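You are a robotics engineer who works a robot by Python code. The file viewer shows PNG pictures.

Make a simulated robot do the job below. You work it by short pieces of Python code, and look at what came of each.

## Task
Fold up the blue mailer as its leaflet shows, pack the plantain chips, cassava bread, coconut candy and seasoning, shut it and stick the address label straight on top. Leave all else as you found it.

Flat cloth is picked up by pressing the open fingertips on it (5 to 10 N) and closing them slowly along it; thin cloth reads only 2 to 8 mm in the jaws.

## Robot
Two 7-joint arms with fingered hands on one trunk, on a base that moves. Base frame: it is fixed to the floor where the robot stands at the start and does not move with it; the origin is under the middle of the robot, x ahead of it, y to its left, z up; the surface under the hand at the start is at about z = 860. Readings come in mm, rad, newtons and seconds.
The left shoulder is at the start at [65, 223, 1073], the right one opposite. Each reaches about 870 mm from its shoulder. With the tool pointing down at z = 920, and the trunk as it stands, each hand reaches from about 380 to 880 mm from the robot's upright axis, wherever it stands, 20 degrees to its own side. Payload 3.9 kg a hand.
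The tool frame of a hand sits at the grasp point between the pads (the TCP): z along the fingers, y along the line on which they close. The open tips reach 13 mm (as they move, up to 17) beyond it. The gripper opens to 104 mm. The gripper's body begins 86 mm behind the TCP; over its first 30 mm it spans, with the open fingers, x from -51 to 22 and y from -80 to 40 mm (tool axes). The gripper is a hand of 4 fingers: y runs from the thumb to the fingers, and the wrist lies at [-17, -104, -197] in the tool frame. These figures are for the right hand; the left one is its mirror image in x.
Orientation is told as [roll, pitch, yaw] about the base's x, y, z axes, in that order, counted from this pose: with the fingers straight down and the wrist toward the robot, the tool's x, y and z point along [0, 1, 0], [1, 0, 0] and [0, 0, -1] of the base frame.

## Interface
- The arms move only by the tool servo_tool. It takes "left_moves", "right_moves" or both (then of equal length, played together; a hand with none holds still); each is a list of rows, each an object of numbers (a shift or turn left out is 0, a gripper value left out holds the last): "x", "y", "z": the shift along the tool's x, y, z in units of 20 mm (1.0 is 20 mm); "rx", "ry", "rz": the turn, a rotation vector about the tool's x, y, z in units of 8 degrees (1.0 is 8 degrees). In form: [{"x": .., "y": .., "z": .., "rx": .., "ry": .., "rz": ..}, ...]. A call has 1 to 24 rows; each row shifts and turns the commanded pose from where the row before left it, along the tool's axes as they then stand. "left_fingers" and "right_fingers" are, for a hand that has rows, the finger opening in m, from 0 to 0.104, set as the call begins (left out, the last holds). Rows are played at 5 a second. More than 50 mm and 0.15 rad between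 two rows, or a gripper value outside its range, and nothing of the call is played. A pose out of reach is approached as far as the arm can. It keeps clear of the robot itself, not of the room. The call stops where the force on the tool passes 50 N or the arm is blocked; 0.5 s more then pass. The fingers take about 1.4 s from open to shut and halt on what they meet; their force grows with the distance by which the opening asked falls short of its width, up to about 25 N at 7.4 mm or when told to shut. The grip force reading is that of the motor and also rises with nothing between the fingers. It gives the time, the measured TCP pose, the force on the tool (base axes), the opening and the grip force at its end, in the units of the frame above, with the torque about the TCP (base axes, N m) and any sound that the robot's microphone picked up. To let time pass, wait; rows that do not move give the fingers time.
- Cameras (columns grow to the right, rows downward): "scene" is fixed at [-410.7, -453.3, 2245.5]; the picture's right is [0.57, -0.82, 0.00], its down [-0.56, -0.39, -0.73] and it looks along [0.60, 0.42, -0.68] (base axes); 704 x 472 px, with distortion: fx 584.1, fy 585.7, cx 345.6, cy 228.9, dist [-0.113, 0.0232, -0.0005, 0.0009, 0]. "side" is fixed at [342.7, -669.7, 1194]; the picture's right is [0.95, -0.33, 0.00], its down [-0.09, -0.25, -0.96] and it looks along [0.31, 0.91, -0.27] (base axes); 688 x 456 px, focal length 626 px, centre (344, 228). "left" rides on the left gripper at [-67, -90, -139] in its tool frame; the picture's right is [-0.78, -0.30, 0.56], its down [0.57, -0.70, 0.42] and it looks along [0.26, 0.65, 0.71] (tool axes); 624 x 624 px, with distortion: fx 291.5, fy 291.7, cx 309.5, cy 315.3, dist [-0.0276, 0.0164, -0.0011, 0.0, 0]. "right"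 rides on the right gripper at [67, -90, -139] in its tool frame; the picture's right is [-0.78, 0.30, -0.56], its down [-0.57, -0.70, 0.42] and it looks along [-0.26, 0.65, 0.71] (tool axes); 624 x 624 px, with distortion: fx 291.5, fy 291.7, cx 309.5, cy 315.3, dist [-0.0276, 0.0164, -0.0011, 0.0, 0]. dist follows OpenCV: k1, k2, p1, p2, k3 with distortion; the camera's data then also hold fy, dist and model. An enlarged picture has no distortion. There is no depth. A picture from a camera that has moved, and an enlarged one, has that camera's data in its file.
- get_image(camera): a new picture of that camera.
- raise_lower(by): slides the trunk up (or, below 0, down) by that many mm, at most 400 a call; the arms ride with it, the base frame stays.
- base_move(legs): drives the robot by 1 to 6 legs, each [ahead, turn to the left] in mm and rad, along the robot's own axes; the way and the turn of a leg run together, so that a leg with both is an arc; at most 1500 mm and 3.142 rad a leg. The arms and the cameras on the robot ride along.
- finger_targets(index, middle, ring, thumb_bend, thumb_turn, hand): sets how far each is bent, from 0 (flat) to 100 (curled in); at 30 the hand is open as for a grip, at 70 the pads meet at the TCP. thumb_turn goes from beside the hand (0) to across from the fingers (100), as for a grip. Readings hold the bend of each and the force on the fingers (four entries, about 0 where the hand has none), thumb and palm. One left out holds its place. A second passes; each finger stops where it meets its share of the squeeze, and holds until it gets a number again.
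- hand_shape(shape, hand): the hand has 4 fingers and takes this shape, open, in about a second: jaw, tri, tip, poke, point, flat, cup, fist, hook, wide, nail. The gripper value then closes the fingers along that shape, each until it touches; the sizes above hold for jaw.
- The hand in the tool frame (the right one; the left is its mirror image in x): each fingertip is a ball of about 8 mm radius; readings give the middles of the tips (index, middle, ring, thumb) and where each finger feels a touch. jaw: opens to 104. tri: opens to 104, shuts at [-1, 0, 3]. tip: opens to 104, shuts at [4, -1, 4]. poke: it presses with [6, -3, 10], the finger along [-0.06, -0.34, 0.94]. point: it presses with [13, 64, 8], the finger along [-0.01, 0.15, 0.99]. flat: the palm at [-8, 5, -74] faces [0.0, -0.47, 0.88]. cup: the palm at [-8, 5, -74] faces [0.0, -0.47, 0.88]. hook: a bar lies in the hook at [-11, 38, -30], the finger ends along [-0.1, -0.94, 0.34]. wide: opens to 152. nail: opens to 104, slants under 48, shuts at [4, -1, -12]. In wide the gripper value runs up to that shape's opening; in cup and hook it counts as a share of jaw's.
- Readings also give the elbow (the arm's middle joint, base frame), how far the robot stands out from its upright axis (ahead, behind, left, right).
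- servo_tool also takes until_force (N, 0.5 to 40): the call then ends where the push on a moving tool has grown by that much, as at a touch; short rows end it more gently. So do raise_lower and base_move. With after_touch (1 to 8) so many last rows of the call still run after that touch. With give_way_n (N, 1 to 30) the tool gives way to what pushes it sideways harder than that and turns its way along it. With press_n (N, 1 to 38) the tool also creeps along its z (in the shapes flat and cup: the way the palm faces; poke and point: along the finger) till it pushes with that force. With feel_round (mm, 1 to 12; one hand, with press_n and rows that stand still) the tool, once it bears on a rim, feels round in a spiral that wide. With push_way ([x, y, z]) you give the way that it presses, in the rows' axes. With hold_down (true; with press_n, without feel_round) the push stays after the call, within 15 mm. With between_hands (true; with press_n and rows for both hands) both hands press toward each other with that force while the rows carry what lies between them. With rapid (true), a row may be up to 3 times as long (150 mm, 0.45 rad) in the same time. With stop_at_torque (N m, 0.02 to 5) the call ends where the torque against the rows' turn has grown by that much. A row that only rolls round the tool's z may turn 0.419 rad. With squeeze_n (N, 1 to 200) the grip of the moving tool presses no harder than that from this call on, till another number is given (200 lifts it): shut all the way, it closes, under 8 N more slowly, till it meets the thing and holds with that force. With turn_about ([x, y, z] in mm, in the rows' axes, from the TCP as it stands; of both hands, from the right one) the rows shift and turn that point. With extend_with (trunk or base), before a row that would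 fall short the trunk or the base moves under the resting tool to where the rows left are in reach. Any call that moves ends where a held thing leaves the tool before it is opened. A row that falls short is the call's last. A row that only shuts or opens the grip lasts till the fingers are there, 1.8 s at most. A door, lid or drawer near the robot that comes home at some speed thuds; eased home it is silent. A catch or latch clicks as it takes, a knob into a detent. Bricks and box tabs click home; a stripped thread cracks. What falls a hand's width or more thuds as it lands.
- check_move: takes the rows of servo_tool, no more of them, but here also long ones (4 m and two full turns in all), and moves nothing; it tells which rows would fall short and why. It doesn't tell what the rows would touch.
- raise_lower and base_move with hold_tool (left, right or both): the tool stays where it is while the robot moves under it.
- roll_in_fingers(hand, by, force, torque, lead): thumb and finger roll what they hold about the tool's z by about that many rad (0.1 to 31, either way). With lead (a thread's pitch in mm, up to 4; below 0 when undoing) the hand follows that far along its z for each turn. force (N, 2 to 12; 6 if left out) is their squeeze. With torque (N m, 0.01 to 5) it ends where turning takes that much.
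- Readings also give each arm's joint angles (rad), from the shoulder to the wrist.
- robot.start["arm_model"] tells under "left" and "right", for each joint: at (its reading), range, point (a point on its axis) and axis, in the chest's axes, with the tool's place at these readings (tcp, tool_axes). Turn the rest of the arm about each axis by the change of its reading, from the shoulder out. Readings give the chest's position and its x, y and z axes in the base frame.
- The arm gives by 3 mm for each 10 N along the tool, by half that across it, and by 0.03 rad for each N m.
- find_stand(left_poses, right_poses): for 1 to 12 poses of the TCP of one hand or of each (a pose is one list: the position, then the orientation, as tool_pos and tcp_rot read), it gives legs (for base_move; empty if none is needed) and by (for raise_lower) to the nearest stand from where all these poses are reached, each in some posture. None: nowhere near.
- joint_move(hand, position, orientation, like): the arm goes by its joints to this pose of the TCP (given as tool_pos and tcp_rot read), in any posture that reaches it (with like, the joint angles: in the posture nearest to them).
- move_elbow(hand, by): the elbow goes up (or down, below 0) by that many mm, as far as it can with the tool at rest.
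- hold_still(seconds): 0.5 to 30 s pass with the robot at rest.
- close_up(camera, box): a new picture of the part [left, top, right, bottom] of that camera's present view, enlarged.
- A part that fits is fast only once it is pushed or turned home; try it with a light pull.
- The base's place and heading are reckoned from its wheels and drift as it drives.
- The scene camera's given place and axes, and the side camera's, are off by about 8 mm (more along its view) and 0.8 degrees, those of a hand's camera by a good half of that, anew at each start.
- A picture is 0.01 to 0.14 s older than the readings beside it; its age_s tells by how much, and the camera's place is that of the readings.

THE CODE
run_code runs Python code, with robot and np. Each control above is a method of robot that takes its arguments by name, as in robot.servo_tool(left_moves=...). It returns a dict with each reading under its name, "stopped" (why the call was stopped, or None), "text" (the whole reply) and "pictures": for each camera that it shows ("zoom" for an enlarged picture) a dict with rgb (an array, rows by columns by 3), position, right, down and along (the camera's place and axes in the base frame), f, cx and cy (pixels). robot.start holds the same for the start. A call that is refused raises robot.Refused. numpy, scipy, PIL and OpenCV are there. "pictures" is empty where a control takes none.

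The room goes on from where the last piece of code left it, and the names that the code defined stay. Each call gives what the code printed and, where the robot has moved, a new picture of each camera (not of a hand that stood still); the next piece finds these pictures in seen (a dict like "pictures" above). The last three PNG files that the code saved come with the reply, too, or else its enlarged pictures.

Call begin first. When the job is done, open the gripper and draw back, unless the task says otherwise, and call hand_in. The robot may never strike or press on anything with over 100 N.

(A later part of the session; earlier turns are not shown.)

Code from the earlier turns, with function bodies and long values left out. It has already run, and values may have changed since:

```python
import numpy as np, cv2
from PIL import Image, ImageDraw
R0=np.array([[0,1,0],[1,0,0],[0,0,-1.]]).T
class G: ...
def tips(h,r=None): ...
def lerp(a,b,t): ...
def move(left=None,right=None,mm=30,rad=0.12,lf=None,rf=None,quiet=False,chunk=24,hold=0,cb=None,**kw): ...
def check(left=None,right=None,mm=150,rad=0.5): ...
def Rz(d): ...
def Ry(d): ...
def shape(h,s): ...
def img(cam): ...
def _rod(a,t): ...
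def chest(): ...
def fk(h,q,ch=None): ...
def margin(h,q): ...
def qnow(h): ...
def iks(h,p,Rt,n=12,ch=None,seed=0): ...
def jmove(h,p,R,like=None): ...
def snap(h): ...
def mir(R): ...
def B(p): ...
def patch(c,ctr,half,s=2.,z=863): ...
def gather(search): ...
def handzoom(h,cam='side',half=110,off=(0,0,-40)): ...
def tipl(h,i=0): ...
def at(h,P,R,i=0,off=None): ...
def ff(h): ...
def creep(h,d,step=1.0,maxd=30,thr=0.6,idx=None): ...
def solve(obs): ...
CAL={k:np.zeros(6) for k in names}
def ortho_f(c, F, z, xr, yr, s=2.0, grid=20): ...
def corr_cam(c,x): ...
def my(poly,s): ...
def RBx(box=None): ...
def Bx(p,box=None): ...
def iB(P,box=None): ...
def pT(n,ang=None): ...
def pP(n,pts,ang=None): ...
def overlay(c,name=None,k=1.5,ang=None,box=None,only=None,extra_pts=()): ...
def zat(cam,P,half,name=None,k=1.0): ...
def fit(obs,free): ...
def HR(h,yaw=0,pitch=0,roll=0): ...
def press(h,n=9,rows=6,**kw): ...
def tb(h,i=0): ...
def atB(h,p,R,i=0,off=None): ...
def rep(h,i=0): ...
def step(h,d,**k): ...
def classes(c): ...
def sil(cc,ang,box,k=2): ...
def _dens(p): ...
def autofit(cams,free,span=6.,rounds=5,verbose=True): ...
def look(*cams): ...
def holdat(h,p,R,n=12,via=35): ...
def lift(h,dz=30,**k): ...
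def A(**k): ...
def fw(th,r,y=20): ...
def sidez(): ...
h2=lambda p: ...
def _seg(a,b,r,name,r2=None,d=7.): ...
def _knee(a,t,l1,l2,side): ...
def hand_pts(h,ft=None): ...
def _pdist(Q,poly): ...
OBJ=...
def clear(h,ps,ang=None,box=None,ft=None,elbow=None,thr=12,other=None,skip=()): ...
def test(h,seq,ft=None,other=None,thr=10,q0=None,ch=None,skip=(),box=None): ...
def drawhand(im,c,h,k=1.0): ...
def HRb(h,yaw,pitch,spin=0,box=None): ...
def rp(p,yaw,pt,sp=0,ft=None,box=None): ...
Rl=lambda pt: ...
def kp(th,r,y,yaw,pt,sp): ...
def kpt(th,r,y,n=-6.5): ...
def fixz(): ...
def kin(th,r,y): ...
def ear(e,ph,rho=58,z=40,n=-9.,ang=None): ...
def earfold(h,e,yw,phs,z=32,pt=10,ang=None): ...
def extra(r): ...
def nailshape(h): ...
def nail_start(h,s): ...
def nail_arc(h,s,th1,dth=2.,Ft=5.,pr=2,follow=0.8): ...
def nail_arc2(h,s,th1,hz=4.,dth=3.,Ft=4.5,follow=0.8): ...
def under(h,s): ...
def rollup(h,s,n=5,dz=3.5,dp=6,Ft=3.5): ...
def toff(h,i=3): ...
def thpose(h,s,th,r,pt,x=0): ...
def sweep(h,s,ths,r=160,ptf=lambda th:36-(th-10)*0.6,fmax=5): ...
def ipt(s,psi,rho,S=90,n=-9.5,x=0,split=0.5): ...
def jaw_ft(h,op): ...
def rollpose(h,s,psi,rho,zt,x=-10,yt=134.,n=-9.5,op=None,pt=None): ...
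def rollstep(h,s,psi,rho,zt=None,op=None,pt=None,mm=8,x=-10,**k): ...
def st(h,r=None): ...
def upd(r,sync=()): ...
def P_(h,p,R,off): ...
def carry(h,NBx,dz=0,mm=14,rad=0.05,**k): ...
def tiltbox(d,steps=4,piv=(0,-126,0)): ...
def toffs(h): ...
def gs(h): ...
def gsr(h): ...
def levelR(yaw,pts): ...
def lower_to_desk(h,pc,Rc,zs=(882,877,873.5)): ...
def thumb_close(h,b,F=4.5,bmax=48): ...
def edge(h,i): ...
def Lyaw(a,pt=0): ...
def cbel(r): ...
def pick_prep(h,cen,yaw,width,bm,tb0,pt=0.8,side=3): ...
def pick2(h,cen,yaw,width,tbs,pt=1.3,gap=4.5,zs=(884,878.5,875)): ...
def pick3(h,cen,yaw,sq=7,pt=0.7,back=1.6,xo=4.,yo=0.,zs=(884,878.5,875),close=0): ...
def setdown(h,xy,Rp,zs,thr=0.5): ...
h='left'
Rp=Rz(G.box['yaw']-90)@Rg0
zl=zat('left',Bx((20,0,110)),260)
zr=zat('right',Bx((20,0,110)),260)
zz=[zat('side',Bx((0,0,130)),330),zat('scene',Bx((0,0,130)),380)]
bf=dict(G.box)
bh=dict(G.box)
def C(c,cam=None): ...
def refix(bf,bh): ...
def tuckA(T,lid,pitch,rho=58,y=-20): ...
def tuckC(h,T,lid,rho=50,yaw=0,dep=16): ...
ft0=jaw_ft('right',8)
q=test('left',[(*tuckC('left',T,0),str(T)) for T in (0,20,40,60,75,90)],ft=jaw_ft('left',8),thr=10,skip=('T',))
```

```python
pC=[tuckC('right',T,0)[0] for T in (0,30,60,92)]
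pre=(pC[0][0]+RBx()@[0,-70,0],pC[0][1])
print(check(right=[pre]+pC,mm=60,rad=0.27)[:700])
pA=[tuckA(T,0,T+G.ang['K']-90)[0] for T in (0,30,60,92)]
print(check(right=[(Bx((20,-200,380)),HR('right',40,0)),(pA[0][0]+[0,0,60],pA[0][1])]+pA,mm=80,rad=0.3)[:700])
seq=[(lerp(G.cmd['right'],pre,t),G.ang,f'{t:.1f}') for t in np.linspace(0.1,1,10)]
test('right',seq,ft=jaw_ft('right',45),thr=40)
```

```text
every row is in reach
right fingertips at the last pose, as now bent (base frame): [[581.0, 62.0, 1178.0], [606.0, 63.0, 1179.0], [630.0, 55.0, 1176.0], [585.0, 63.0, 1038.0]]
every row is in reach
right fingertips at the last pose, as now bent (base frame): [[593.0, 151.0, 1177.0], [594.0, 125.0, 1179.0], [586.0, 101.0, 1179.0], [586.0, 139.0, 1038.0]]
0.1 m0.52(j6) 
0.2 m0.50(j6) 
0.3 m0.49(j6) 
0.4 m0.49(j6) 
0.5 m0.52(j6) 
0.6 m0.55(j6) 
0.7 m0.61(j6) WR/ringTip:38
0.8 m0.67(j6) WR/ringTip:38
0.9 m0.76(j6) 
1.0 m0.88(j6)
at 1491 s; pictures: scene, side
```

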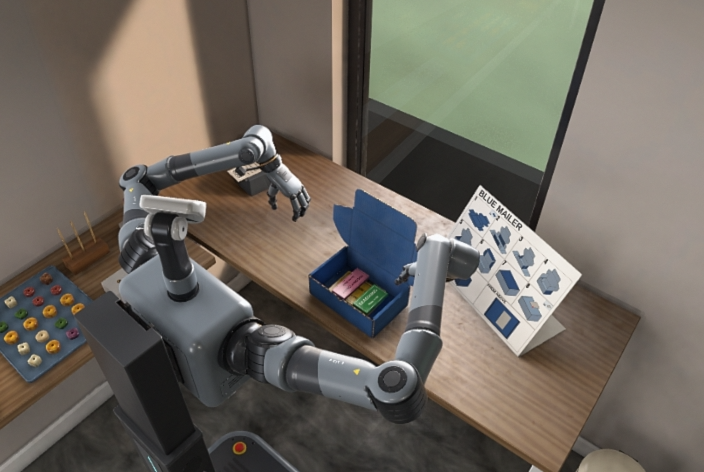

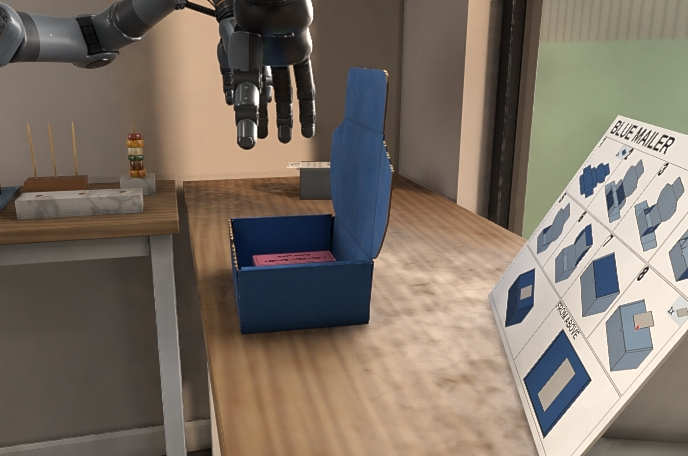

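```python
h='right'; shape(h,'jaw')
mid=lerp(G.cmd[h],pre,0.6); 
move(right=[(mid[0]+RBx()@[-10,-20,30],mid[1]),pre],mm=22,rad=0.11,rf=40,squeeze_n=200); print(np.round(qnow(h),2))
print(np.round(iB(tips(h)),1).tolist(), np.round(pP('T',(322+50,-92)),1))
cs=look('scene','side','right','left'); z=zat('scene',Bx((100,-110,270)),170,'a'); overlay(z,'a',1.2)
```

```text
R p=[637.8, -11.7, 1150.2] err=[2.8, -0.1, -1.2] rerr=0.2 F=[-0.1, 0.5, 0.6] w=40.3 ff=[0.1, 0.1, 0.0, 0.2, 0.1, 0.0] elb=[160.0, -205.0, 1151.0]
[ 0.56  1.19 -0.36  1.53  2.53 -0.68  0.42]
[[138.3, -158.0, 296.6], [135.8, -157.9, 276.3], [134.4, -160.5, 255.9], [80.7, -158.3, 293.0]] [102.1 -92.  291.7]
at 1497 s; pictures: scene, right, side, a.png
```

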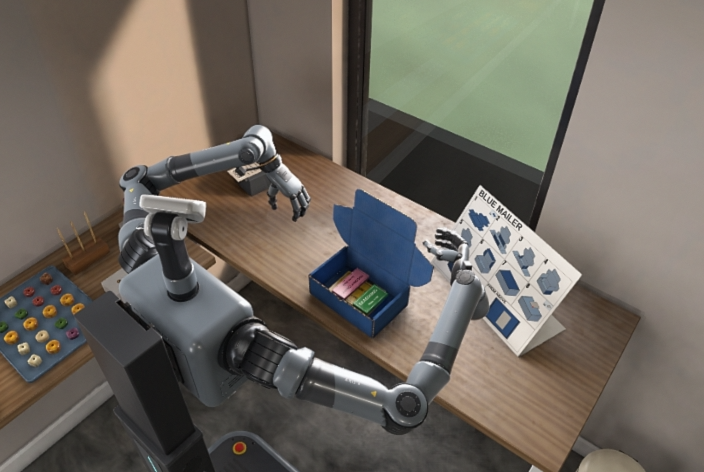

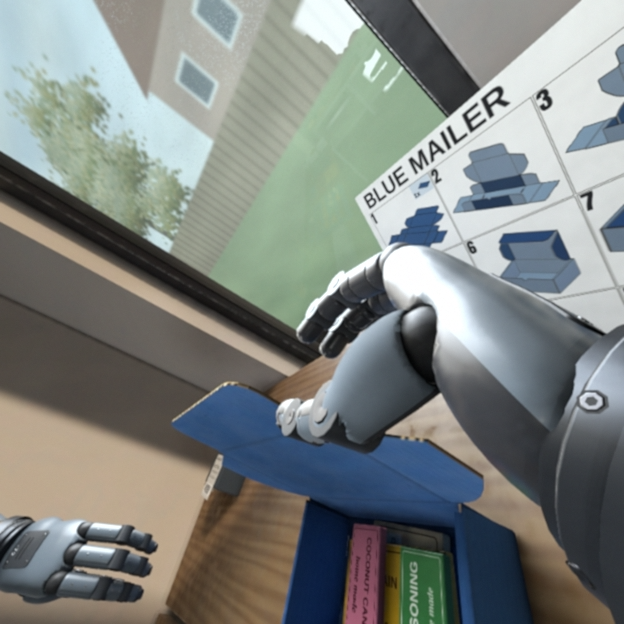

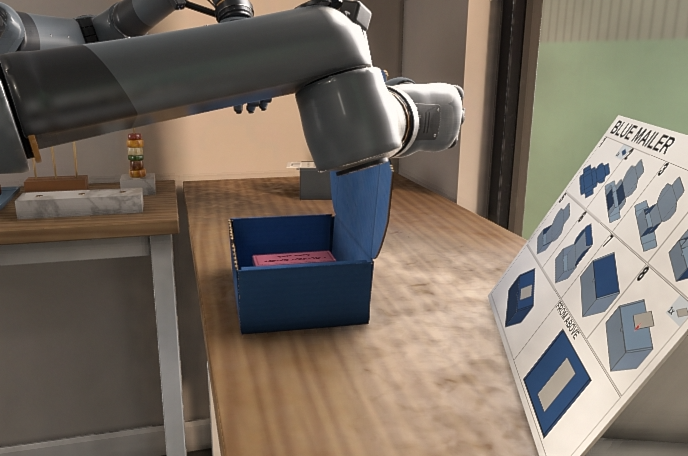

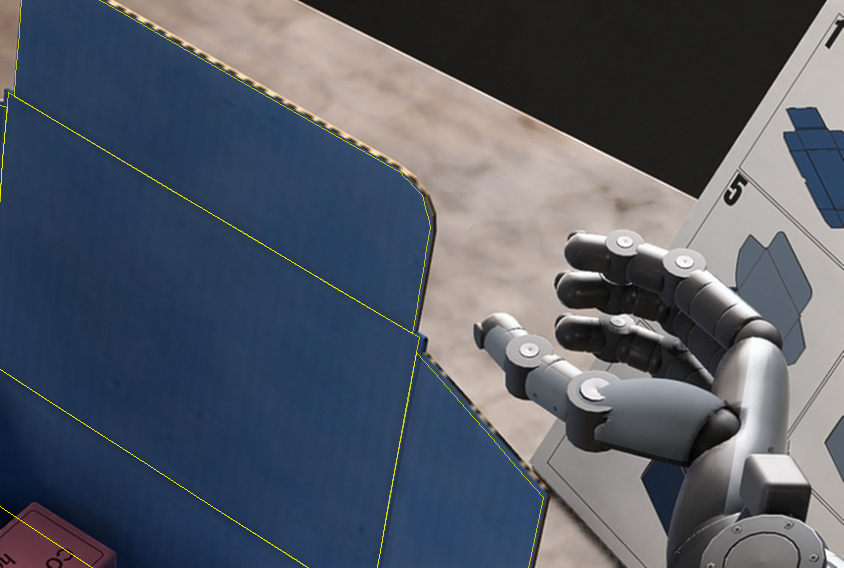

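```python
p0=tuckC(h,0.5,0.5)[0]
move(right=p0,mm=12,quiet=True); st(h)
move(right=G.cmd[h],rf=0,hold=8,quiet=True,squeeze_n=20); st(h)
def tuckgo(Ts,lidf=lambda T:min(5,T*0.25)):
    for T in Ts:
        r=move(right=tuckC(h,T,lidf(T))[0],mm=8,rad=0.09,quiet=True)
        print(T,r['right_gripper_width'],ff(h).tolist(),np.round(np.array(r['right_wrist_force'])@RBx(),1).tolist(),np.round(np.array(r['right_wrist_torque'])@RBx(),2).tolist(),np.round(r['right_elbow']).tolist(),r['stopped'] or '')
        if r['stopped'] or np.linalg.norm(r['right_wrist_force'])>12: break
tuckgo([8,16,24,32,40,48])
cs=look('scene','left'); z=zat('scene',Bx((60,0,170)),300); overlay(z,'a',1.2,ang=A(T=48,lid=5))
```

```text
w 40.3 f [129.8, -88.8, 278.4] th [74.5, -89.3, 294.0] [0.1, 0.1, 0.0, 0.0, 0.0, 0.0] [0.7, -0.3, 0.6] [] 
w 0.0 f [106.0, -90.5, 279.3] th [91.7, -91.7, 292.6] [11.8, 3.5, 3.1, 0.0, 18.0, 0.1] [0.6, 0.3, 0.9] [] 
8 0.0 [13.5, 2.5, 1.7, 0.0, 17.6, 0.0] [-0.2, 0.6, 1.3] [0.08, 0.04, -0.05] [155.0, -189.0, 1109.0] 
16 0.0 [14.5, 2.1, 0.8, 0.0, 17.3, 0.0] [-0.9, 1.5, 2.0] [0.06, 0.13, -0.03] [149.0, -178.0, 1075.0] 
24 0.0 [15.0, 2.5, 0.0, 0.0, 17.0, 0.0] [0.5, -0.9, 4.5] [0.07, 0.15, -0.03] [145.0, -157.0, 1045.0] 
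32 0.0 [16.6, 1.6, 0.2, 0.1, 17.3, 0.0] [-1.5, -1.2, 7.5] [0.05, 0.15, -0.04] [144.0, -134.0, 1024.0] 
40 0.0 [17.5, 2.1, 0.1, 0.1, 17.3, 0.0] [-1.3, -1.4, 10.4] [0.08, 0.19, -0.03] [153.0, -114.0, 1014.0] 
48 0.0 [17.3, 2.2, 1.0, 0.1, 16.3, 0.1] [-2.8, -1.8, 11.5] [0.11, 0.12, 0.0] [162.0, -99.0, 1001.0]
at 1507 s; pictures: scene, right, side, a.png
```

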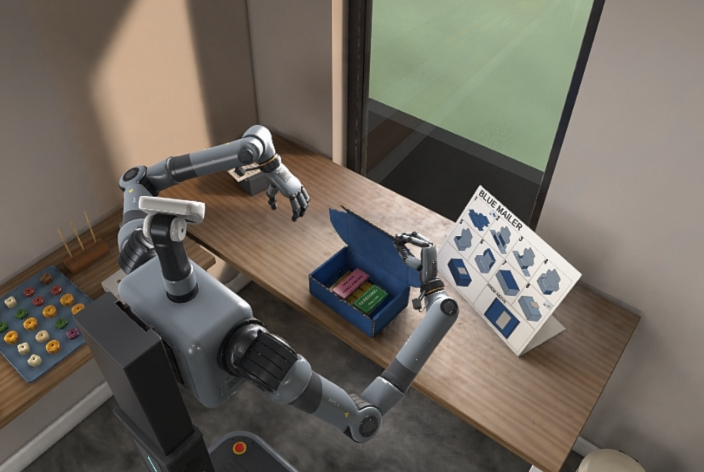

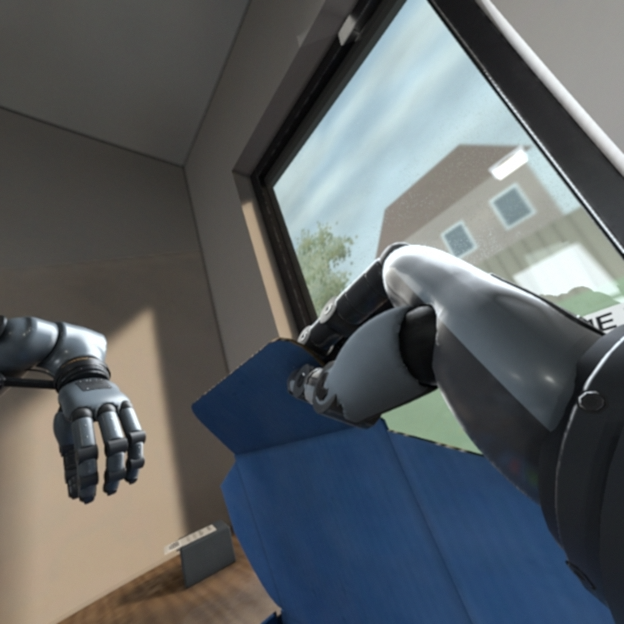

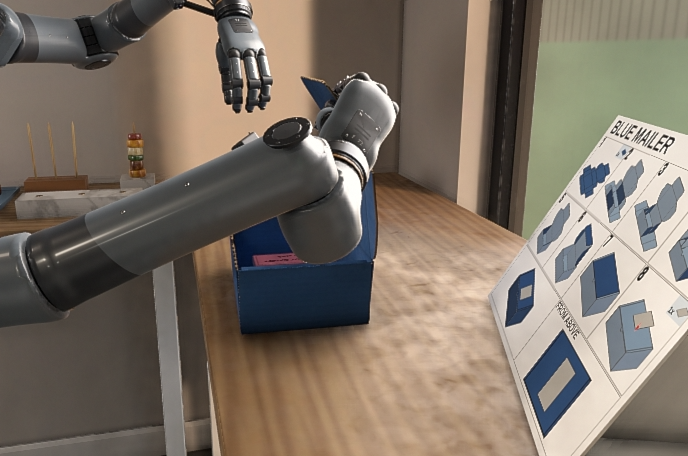

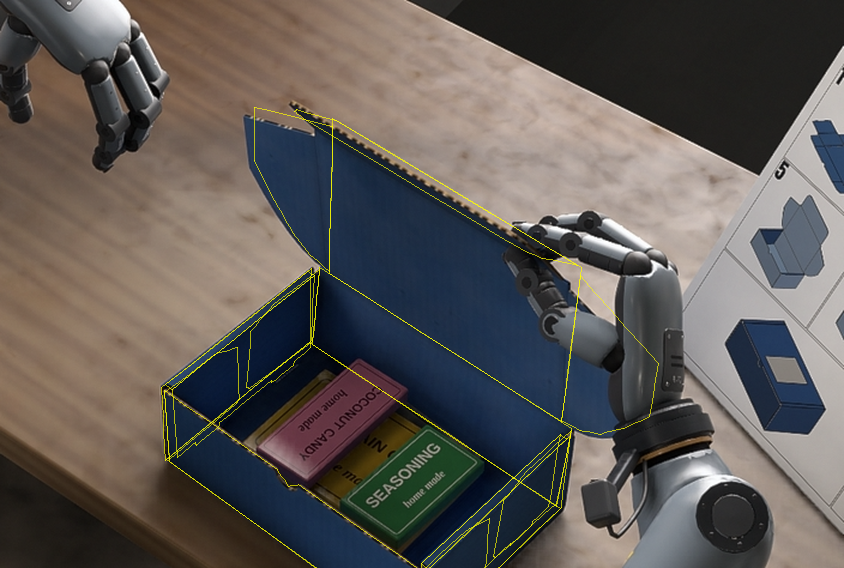

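```python
G.ang.update(T=38,lid=9)
zl=zat('left',Bx((70,0,200)),200)
autofit([z,zl],['lid','T','K'],span=3)
def tuckgo(Ts,lidf=lambda T:5):
    for T in Ts:
        r=move(right=tuckC(h,T,lidf(T))[0],mm=8,rad=0.09,quiet=True)
        print(T,r['right_gripper_width'],ff(h).tolist(),np.round(np.array(r['right_wrist_force'])@RBx(),1).tolist(),np.round(np.array(r['right_wrist_torque'])@RBx(),2).tolist(),np.round(r['right_elbow']).tolist(),r['stopped'] or '',[l for l in extra(r) if 'touch' not in l])
        if r['stopped'] or np.linalg.norm(r['right_wrist_force'])>16: break
G.ang['K']=85
tuckgo([55,62,69,76,83,89],lidf=lambda T:5-(T-48)*0.06)
cs=look('scene','left'); z=zat('scene',Bx((60,0,170)),300); zl=zat('left',Bx((60,0,200)),200)
G.ang.update(T=80,lid=5); autofit([z,zl],['lid','T','K','x','y','yaw'],span=3)
overlay(z,'a',1.2); overlay(zl,'b',1.2)
```

```text
fit {'lid': 9.8, 'T': 32.4, 'K': 85.0}
55 0.0 [16.0, 3.2, 2.9, 0.1, 16.4, 0.0] [-2.2, -2.7, 9.1] [0.06, 0.04, -0.02] [167.0, -84.0, 1000.0]  []
62 0.0 [15.1, 3.6, 5.3, 0.0, 16.9, 0.0] [-1.9, -1.8, 10.7] [0.09, -0.05, -0.05] [176.0, -75.0, 995.0]  []
69 0.0 [14.6, 3.9, 6.3, 0.0, 17.1, 0.1] [-1.6, -1.8, 8.7] [0.07, -0.1, -0.04] [186.0, -64.0, 996.0]  []
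76 0.0 [13.3, 3.4, 7.2, 0.0, 16.3, 0.0] [-0.2, -1.9, 9.0] [0.01, -0.09, -0.04] [201.0, -63.0, 1000.0]  []
83 0.0 [13.0, 3.6, 7.8, 0.0, 16.4, 0.1] [-0.8, -1.0, 8.0] [0.07, -0.13, -0.04] [216.0, -55.0, 1009.0]  []
89 0.0 [12.5, 2.8, 8.5, 0.0, 15.8, 0.1] [-0.1, -1.1, 8.6] [0.03, -0.15, -0.06] [228.0, -51.0, 1017.0]  []
fit {'lid': 3.7, 'T': 90.7, 'K': 85.0, 'x': 548.6, 'y': 163.1, 'yaw': -7.3}
at 1512 s; pictures: scene, right, side, a.png, b.png
```

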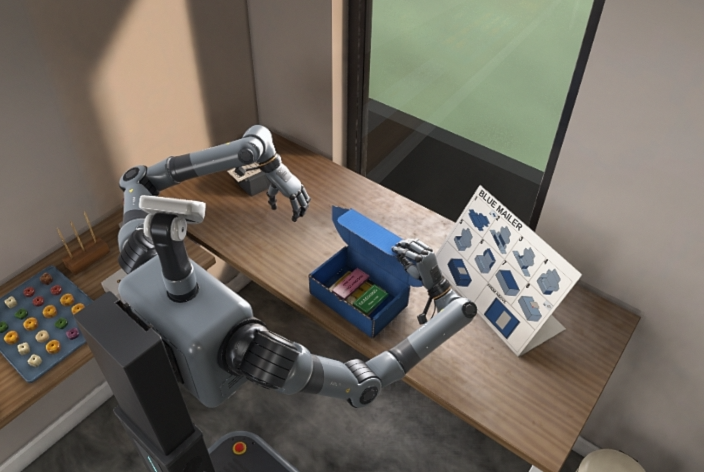

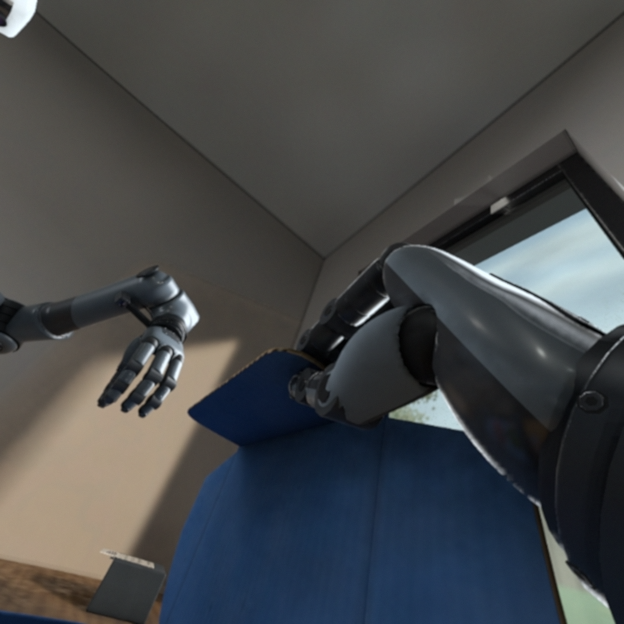

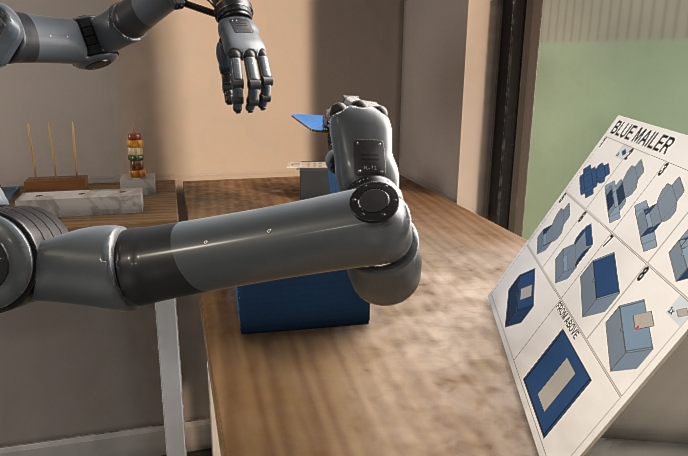

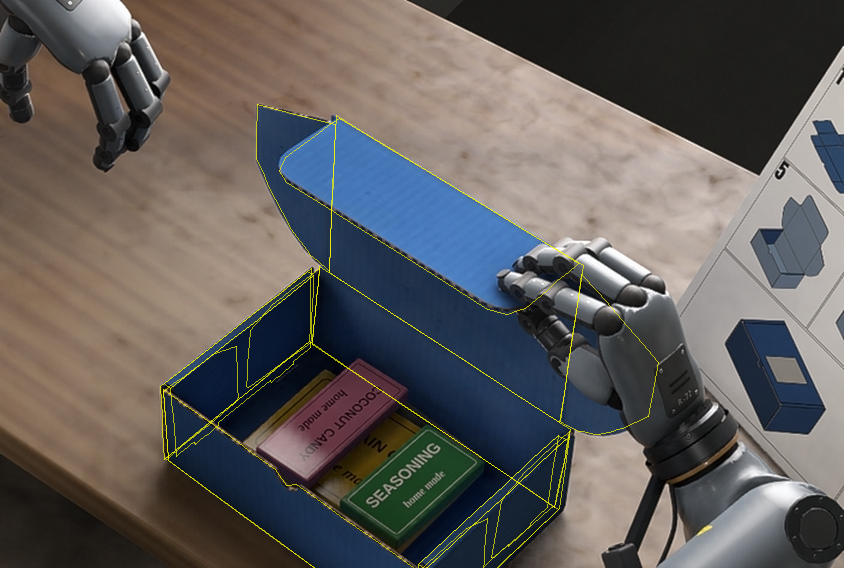

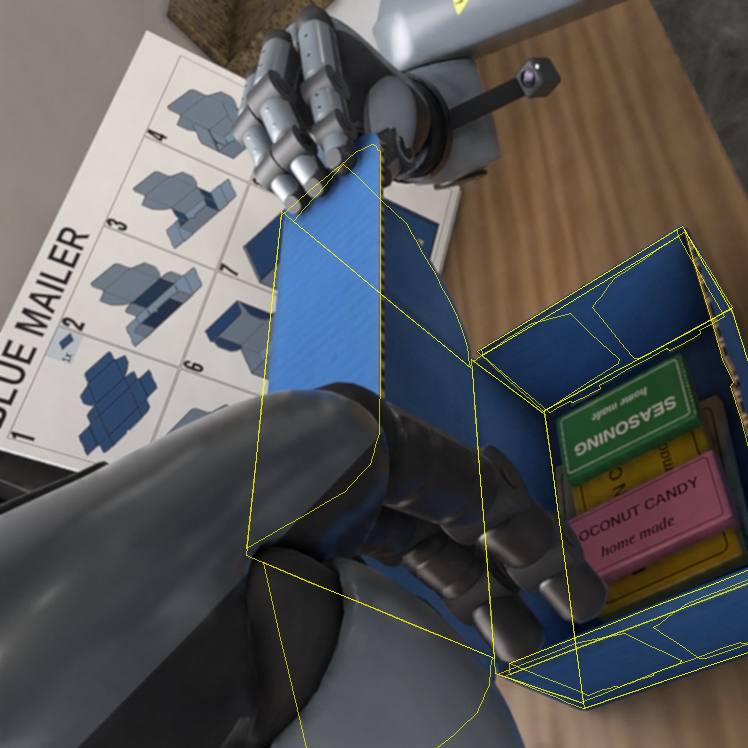

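```python
upd(robot.hold_still(seconds=12)); st(h)
tuckgo([82,75,68],lidf=lambda T:3)
move(right=G.cmd[h],rf=44,hold=5,quiet=True,squeeze_n=200); st(h)
step(h,(0,-85,5),mm=14); st(h)
move(right=[(G.cmd[h][0]+RBx()@[-20,-60,30],HR(h,95,60))],mm=22,rad=0.11); print(np.round(qnow(h),2))
cs=look('scene','left','side'); z=zat('scene',Bx((60,0,170)),300); zl=zat('left',Bx((60,0,200)),200)
G.ang.update(T=66,lid=3); autofit([z,zl],['lid','T','K','WR','x','y','yaw'],span=3)
overlay(z,'a',1.2)
```

```text
w 0.0 f [54.7, -88.8, 252.9] th [42.6, -92.0, 238.9] [11.8, 2.7, 6.3, 0.0, 14.9, 0.0] [0.3, -0.4, 5.9] [] 
82 0.0 [11.3, 2.8, 6.4, 0.0, 15.5, 0.0] [0.0, -1.8, 5.0] [0.02, -0.13, 0.07] [210.0, -53.0, 1005.0]  []
75 0.0 [10.8, 2.5, 6.7, 0.0, 15.9, 0.0] [1.0, -1.5, 5.2] [0.0, -0.19, 0.09] [199.0, -60.0, 998.0]  []
68 0.0 [10.5, 2.5, 6.5, 0.0, 16.1, 0.0] [0.8, -2.8, 3.7] [-0.01, -0.16, 0.07] [184.0, -69.0, 998.0]  []
w 43.7 f [68.5, -88.7, 288.6] th [34.2, -90.5, 237.0] [0.1, 0.0, 0.0, 0.0, 0.1, 0.1] [-0.2, -0.9, 0.1] [] 
w 43.7 f [71.4, -171.1, 287.3] th [36.0, -173.4, 236.5] [0.0, 0.1, 0.0, 0.1, 0.0, 0.1] [-0.2, -0.1, -0.4] [] 
R p=[545.1, -76.0, 1156.7] err=[-1.0, -0.4, -0.7] rerr=0.9 F=[0.1, 0.2, 0.5] w=43.7 ff=[0.0, 0.0, 0.0, 0.0, 0.1, 0.0] elb=[245.0, -141.0, 1117.0]
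[ 0.78  0.78  0.26  0.95  2.3  -1.93 -1.09]
fit {'lid': 1.5, 'T': 70.3, 'K': 85.2, 'WR': 6.3, 'x': 548.9, 'y': 162.1, 'yaw': -7.3}
at 1533 s; pictures: scene, right, side, a.png
```

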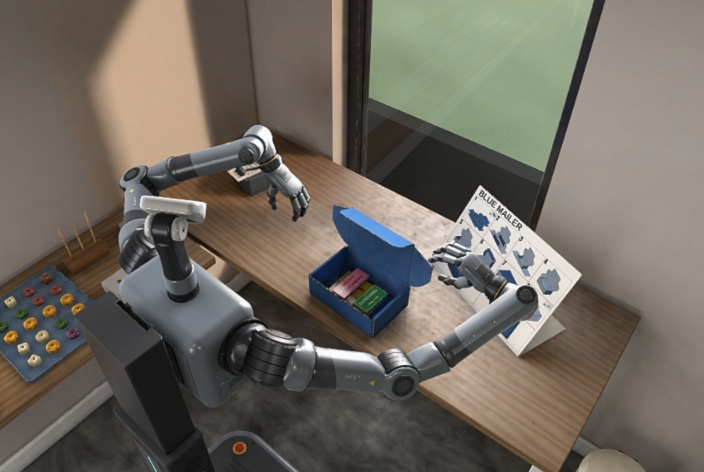

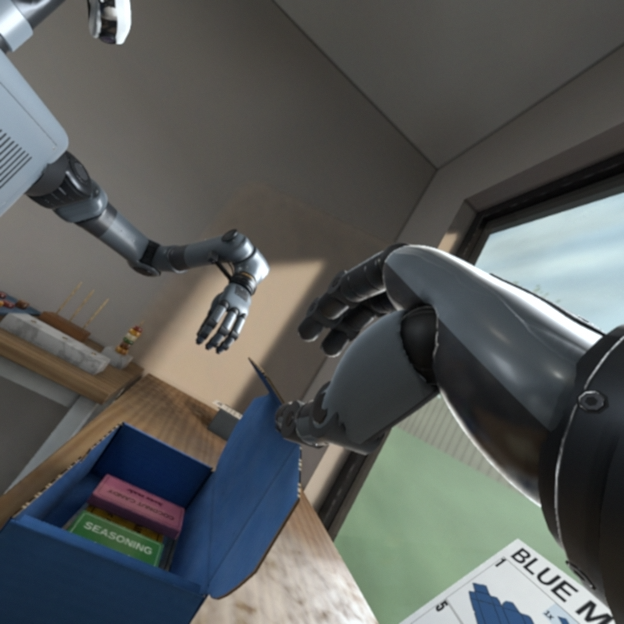

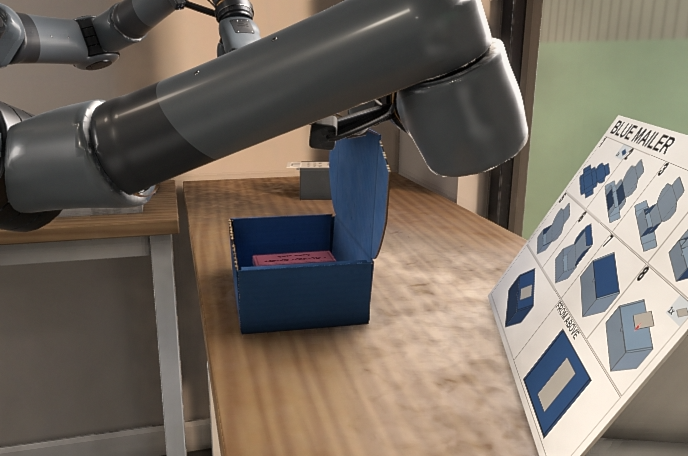

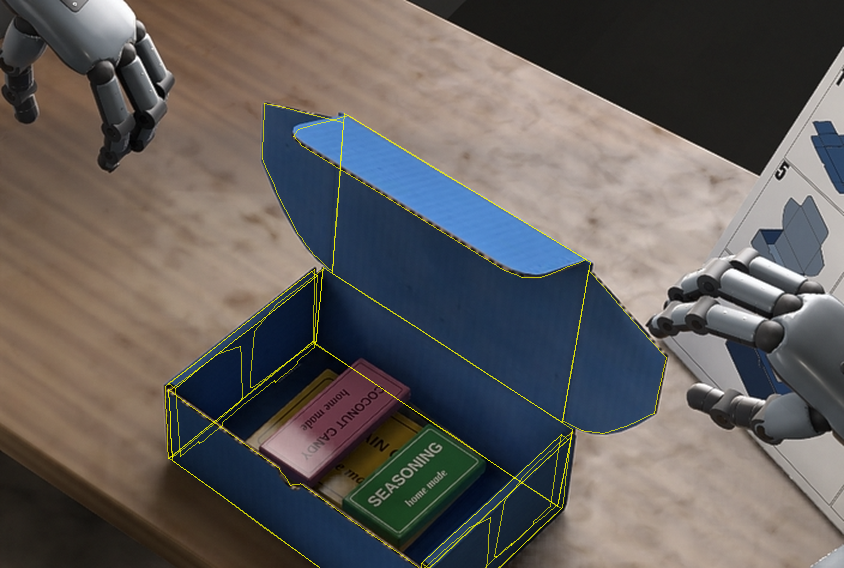

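```python
ftp=np.array([[13.,63.3,0],[-11.4,-7.7,-56],[-30.1,-10.3,-61.1],[18.8,30.2,-26.3]])
def ftP(h): return ftp*([1,1,1] if h=='right' else [-1,1,1])
def lidsch(W): return np.interp(W,[0,10,20,30,45,60,75,90,120],[1.5,7,13,16,14,10,6,3,0])
def wingpose(h,W,lid=None,al=78,rho=60,n=-9.,pt=28,yaw=None):
    s=-1 if h=='right' else 1; k='WR' if s<0 else 'WL'; a=A(**{k:W,'lid':lidsch(W) if lid is None else lid})
    R=HR(h,np.interp(W,[0,50,110],[108,96,90]) if yaw is None else yaw,pt)
    return (Bx(pP(k,(163+al,s*(111.5+rho),n),a))-R@ftP(h)[0],R),a
Lh=(Bx((-82,10,64)),HR('left',0,0))
q=test('left',[((Lh[0]+[0,0,60],Lh[1]),A(lid=1),'hi'),(Lh,A(lid=20,WR=40),'pinch'),(Lh,A(lid=0,WR=120),'pinch')],ft=jaw_ft('left',30),thr=35,skip=('F','desk','base'))
q=test('right',[(*wingpose('right',W),str(W)) for W in (-8,5,20,35,50,70,90,115)],ft=ftp,thr=9,other=(Lh[0],Lh[1],jaw_ft('left',2)),q0=np.array([1.0,1.3,-0.9,1.5,2.2,-1.2,-0.9]))
print(np.round(q,2))
print(check(left=[(Bx((-82,110,200)),HR('left',35,0)),(Lh[0]+[0,0,60],Lh[1]),Lh])[:300])
Image.fromarray(G.pic['side']['rgb']).resize((172,114)).save('a.png')
```

```text
hi m0.34(j4) 
pinch m0.42(j4) 
pinch m0.42(j4) 
-8 UNREACH 65 9 WR/idxD:0 WR/idxM:0 WR/idxTip:0
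5 UNREACH 50 7 WR/idxTip:0 WR/idxD:1 WR/idxM:2
20 UNREACH 23 3 WR/idxTip:0 WR/idxD:3 WR/idxM:6
35 m0.15(j6) WR/idxTip:0 WR/idxD:4 WR/idxM:7
50 m0.31(j6) WR/idxTip:0 WR/idxD:3 WR/idxM:7
70 m0.38(j6) WR/idxTip:0 WR/idxD:3 WR/idxM:6
90 m0.44(j6) WR/idxTip:0 WR/idxD:3 WR/idxM:6
115 m0.49(j6) WR/idxTip:0 WR/idxD:3 WR/idxM:6
[ 0.68  0.86 -0.27  1.28  2.04 -1.51 -1.25]
every row is in reach
left fingertips at the last pose, as now bent (base frame): [[505.0, 169.0, 919.0], [508.0, 189.0, 919.0], [510.0, 211.0, 923.0], [434.0, 188.0, 920.0]]
at 1533 s; pictures: scene, side, a.png
```

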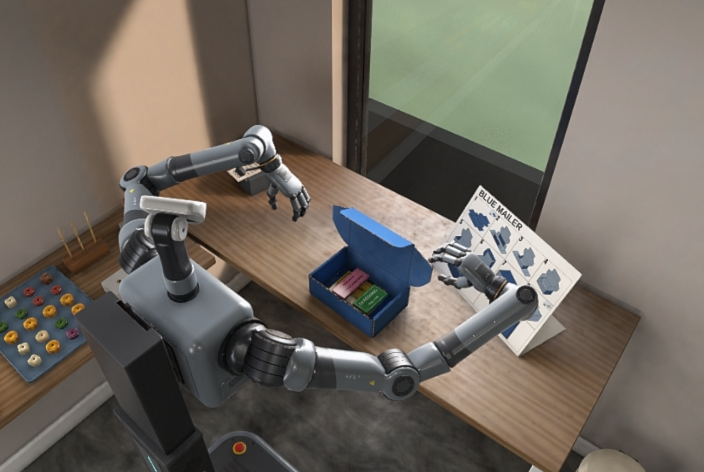

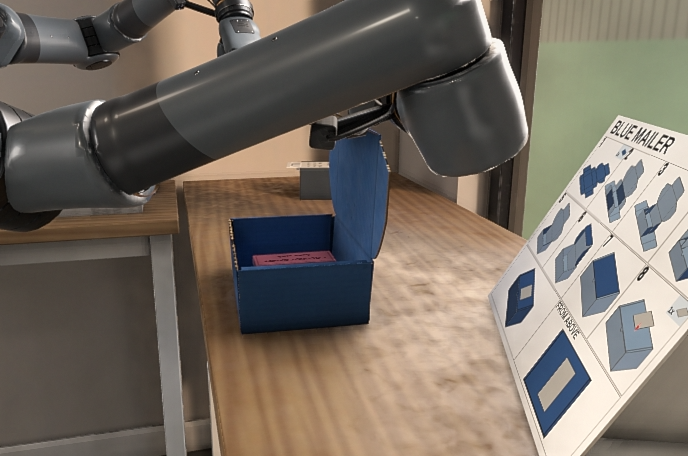

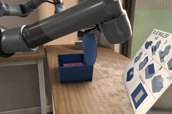

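```python
t0,Rch=chest()
for d in (70,90):
    ch=(t0+np.array([d*np.cos(-.09),d*np.sin(-.09),0]),Rch); print('d',d)
    q=test('right',[(*wingpose('right',W,pt=20),str(W)) for W in (-8,20,50,115)],ft=ftp,thr=3,ch=ch,q0=np.array([1.0,1.3,-0.9,1.5,2.2,-1.2,-0.9]))
    q=test('left',[(*wingpose('left',W,pt=20),str(W)) for W in (-8,20,50,115)],ft=ftP('left'),thr=3,ch=ch)
    q=test('left',[((Lh[0]+[0,0,40],Lh[1]),A(lid=1),'Lhi'),(Lh,A(lid=20,WR=40),'Lpinch')],ft=jaw_ft('left',30),thr=5,skip=('F','desk','base'),ch=ch); print(np.round(fk('left',q,ch)[2][[1,3,5]]).tolist())
    Rh=(Bx((-82,-10,64)),HR('right',0,0))
    q=test('right',[((Rh[0]+[0,0,40],Rh[1]),A(lid=1),'Rhi'),(Rh,A(lid=20,WR=80),'Rpinch')],ft=jaw_ft('right',30),thr=5,skip=('F','desk','base'),ch=ch,q0=np.array([0.9,1.5,-1.3,2.1,0.8,-0.8,1.2])); print(np.round(fk('right',q,ch)[2][[1,3,5]]).tolist())
Image.fromarray(G.pic['side']['rgb']).resize((172,114)).save('a.png')
```

```text
d 70
-8 m0.04(j6) WR/idxD:0 WR/idxM:0 WR/idxTip:0
20 m0.31(j6) WR/idxTip:0 WR/idxD:2
50 m0.43(j6) WR/idxTip:0 WR/idxD:2
115 m0.57(j6) WR/idxTip:0 WR/idxD:2
-8 m0.30(j6) WL/idxD:0 WL/idxM:0 WL/idxTip:0
20 m0.45(j6) WL/idxTip:0 WL/idxD:2
50 m0.57(j6) WL/idxTip:0 WL/idxD:2
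115 m0.72(j6) WL/idxTip:0 WL/idxD:2
Lhi m0.18(j4) 
Lpinch m0.24(j4) 
[[177.0, 490.0, 1238.0], [461.0, 540.0, 1202.0], [367.0, 212.0, 1120.0]]
Rhi m0.15(j4) 
Rpinch m0.19(j4) 
[[112.0, 53.0, 1222.0], [76.0, 94.0, 936.0], [361.0, 159.0, 1121.0]]
d 90
-8 m0.19(j6) WR/idxD:0 WR/idxM:0 WR/idxTip:0
20 m0.33(j6) WR/idxTip:0 WR/idxD:2
50 m0.44(j6) WR/idxTip:0 WR/idxD:2
115 m0.58(j6) WR/idxTip:0 WR/idxD:2
-8 m0.35(j6) WL/idxD:0 WL/idxM:0 WL/idxTip:0
20 m0.47(j6) WL/idxTip:0 WL/idxD:2
50 m0.59(j6) WL/idxTip:0 WL/idxD:2
115 m0.65(j4) WL/idxTip:0 WL/idxD:2
Lhi m0.14(j4) 
Lpinch m0.20(j4) 
[[197.0, 488.0, 1238.0], [482.0, 533.0, 1204.0], [367.0, 212.0, 1120.0]]
Rhi m0.11(j4) 
Rpinch m0.15(j4) 
[[130.0, 52.0, 1223.0], [71.0, 104.0, 943.0], [361.0, 159.0, 1121.0]]
at 1533 s; pictures: a.png
```

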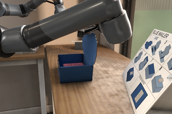

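```python
def boxat(fx,fy,yaw):
    c=np.array([fx,fy,0])+Rz(yaw)@np.array([82.,0,0]); return dict(x=float(c[0]),y=float(c[1]),yaw=float(yaw))
ob=dict(G.box); print(Bx((-82,0,0)))
for nm,NBx,hp,hh in (('R',boxat(488,185,-27),'right','left'),('L',boxat(505,260,13),'left','right')):
    G.box=NBx; print(nm,NBx,np.round(Bx([(-82,-126,0),(-82,126,0)])).tolist())
    sg=1 if hh=='left' else -1
    H=(Bx((-82,10*sg,64)),HR(hh,0,0))
    q=test(hp,[(*wingpose(hp,W,pt=22),str(W)) for W in (-12,20,50,115)],ft=ftP(hp),thr=30,skip=('WR','WL','lid','T'),q0=np.array([1.0,1.3,-0.9,1.5,2.2,-1.2,-0.9]),other=(H[0],H[1],jaw_ft(hh,2)))
    q=test(hh,[((H[0]+[0,0,40],H[1]),A(lid=1),'hi'),(H,A(lid=20,WR=40),'pinch')],ft=jaw_ft(hh,30),thr=5,skip=('F','desk','base'),q0=np.array([0.9,1.2,-1.3,2.0,0.8,-1.0,1.2])); print(np.round(fk(hh,q)[2][[1,3,5]]).tolist())
G.box=ob
Image.fromarray(G.pic['side']['rgb']).resize((172,114)).save('a.png')
```

```text
[467.60158754 172.53986173 860.        ]
R {'x': 561.0625349834462, 'y': 147.77277902135717, 'yaw': -27.0} [[431.0, 73.0, 860.0], [545.0, 297.0, 860.0]]
-12 m0.33(j6) 
20 m0.47(j6) 
50 m0.60(j6) 
115 m0.71(j4) 
hi m0.38(j4) 
pinch m0.44(j4) 
[[105.0, 498.0, 1231.0], [357.0, 603.0, 1130.0], [407.0, 256.0, 1120.0]]
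L {'x': 584.8983453123893, 'y': 278.4459864561969, 'yaw': 13.0} [[533.0, 137.0, 860.0], [477.0, 383.0, 860.0]]
-12 m0.29(j6) 
20 m0.48(j6) 
50 m0.61(j6) 
115 m0.76(j6) 
hi m0.34(j4) 
pinch m0.40(j4) 
[[64.0, 60.0, 1230.0], [274.0, -113.0, 1129.0], [409.0, 210.0, 1121.0]]
at 1533 s; pictures: a.png
```

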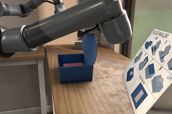

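```python
look('scene','side','left','right')
from PIL import Image
def save(cams,name='all.png'):
    ims=[Image.fromarray(np.asarray(G.pic[c]['rgb']).astype('uint8')) for c in cams]
    W=sum(i.width for i in ims); H=max(i.height for i in ims)
    o=Image.new('RGB',(W,H)); x=0
    for i in ims: o.paste(i,(x,0)); x+=i.width
    o.save(name)
save(['scene','side'],'a.png'); save(['left','right'],'b.png')
c=zat('scene',Bx((0,0,130)),380,'c.png')
st('left'); st('right')
print([k for k in G.st.keys()])
```

```text
w 57.2 f [-42.2, 202.0, 251.9] th [-73.3, 269.5, 259.6] [0.0, 0.1, 0.0, 0.0, 0.1, 0.0] [0.2, 0.1, -0.9] [] 
w 43.7 f [36.7, -216.9, 320.2] th [27.4, -249.9, 268.6] [0.0, 0.0, 0.0, 0.0, 0.1, 0.0] [0.1, 0.2, 0.5] [] 
['stopped', 'text', 't', 'left_tool_pos', 'left_tcp_rot', 'left_wrist_force', 'left_wrist_torque', 'left_gripper_width', 'left_grasp_force', 'left_shape', 'left_bend', 'left_finger forces', 'left_fingertips', 'left_joint angles', 'left_elbow', 'right_tool_pos', 'right_tcp_rot', 'right_wrist_force', 'right_wrist_torque', 'right_gripper_width', 'right_grasp_force', 'right_shape', 'right_bend', 'right_finger forces', 'right_fingertips', 'right_joint angles', 'right_elbow', "right joints allow a turn about the tool's z of", 'trunk travel left (down, up)', 'robot x, y, heading', 'stands out', 'chest position', 'chest axes', 'pictures']
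at 1533 s; pictures: a.png, b.png, c.png.png
```

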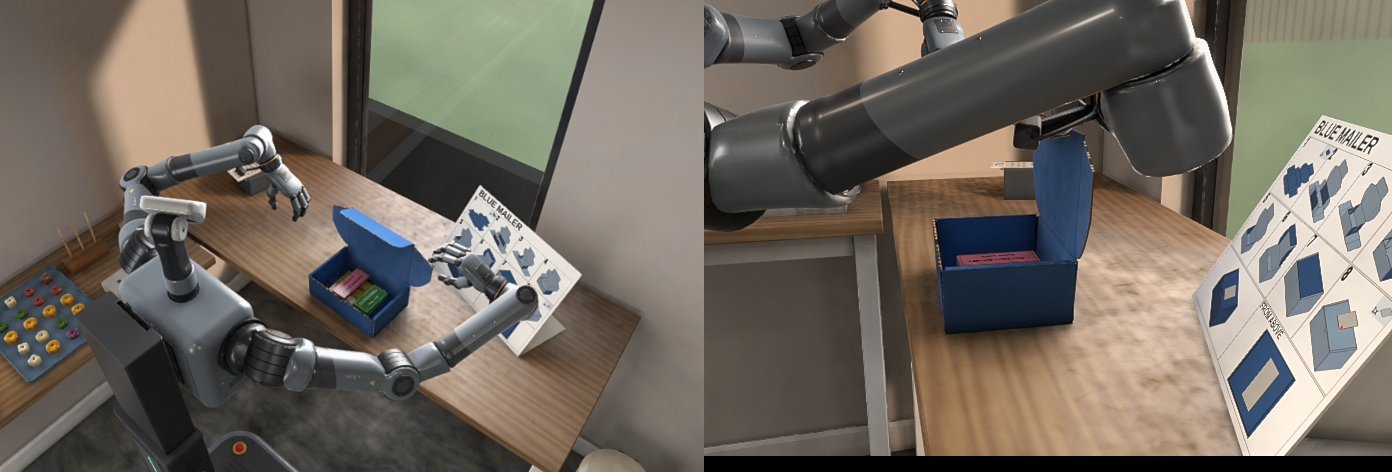

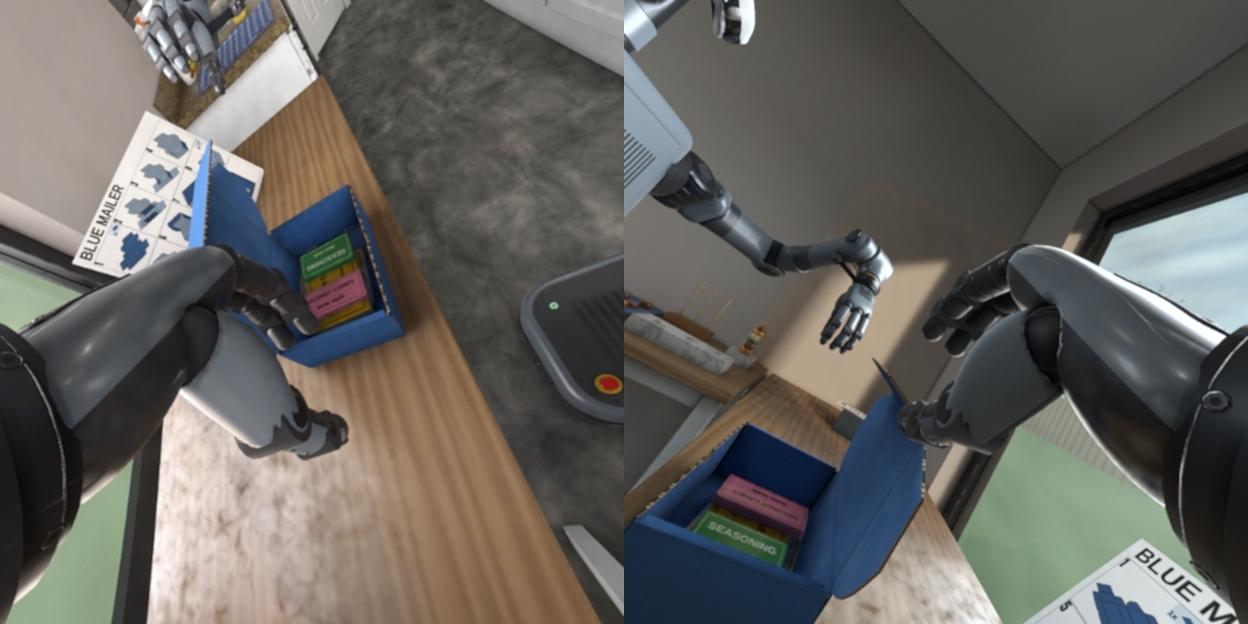

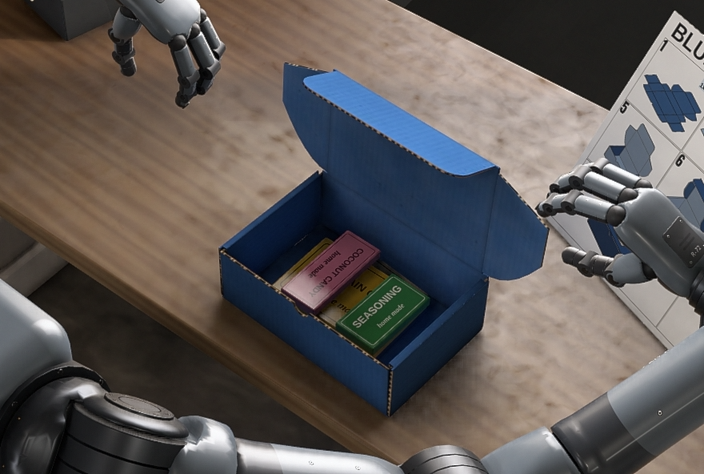

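```python
seq=[((Bx((-82,110,200)),HR('left',35,0)),A(),'via'),((Bx((-82,10,150)),HR('left',0,0)),A(),'above'),((Bx((-82,10,110)),HR('left',0,0)),A(),'a2'),((Bx((-82,10,64)),HR('left',0,0)),A(),'pinch')]
test('left',seq,ft=jaw_ft('left',30))
print(check(left=[s[0] for s in seq]))
```

```text
via m0.16(j4) 
above m0.32(j4) 
a2 m0.36(j4) 
pinch m0.42(j4) 
every row is in reach
left fingertips at the last pose, as now bent (base frame): [[505.0, 169.0, 919.0], [508.0, 189.0, 919.0], [510.0, 211.0, 923.0], [434.0, 188.0, 920.0]]
at 1533 s; pictures: scene, side
```

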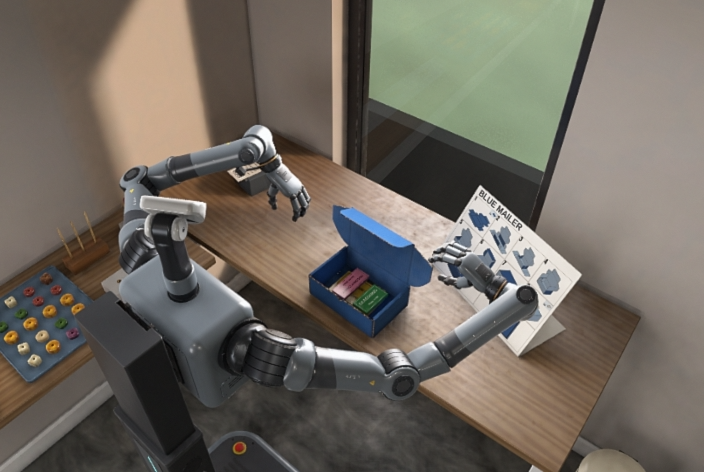

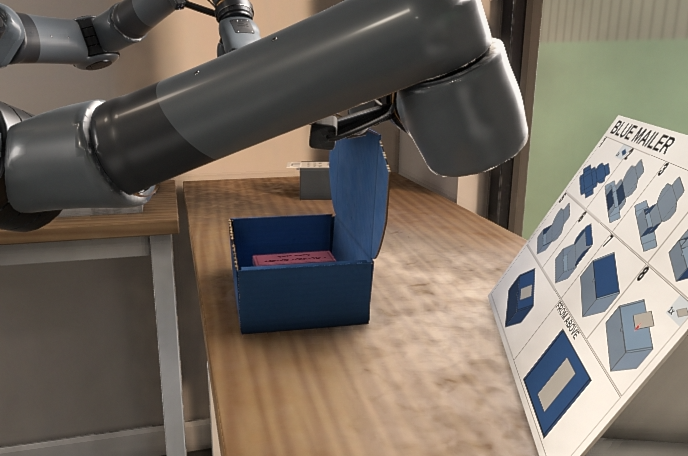

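```python
move(left=[s[0] for s in seq[:3]],lf=0.030,quiet=True,squeeze_n=200); st('left')
c=zat('scene',Bx((0,0,100)),330,'c'); c2=zat('side',Bx((0,0,100)),300,'d')
overlay(c2,'o1')
```

```text
w 0.0 f [-75.3, 22.0, 107.4] th [-81.8, 12.9, 109.5] [0.1, 0.1, 0.0, 0.1, 0.0, 0.1] [-0.5, -0.6, -0.5] []
at 1537 s; pictures: scene, left, side, c.png, d.png, o1.png
```

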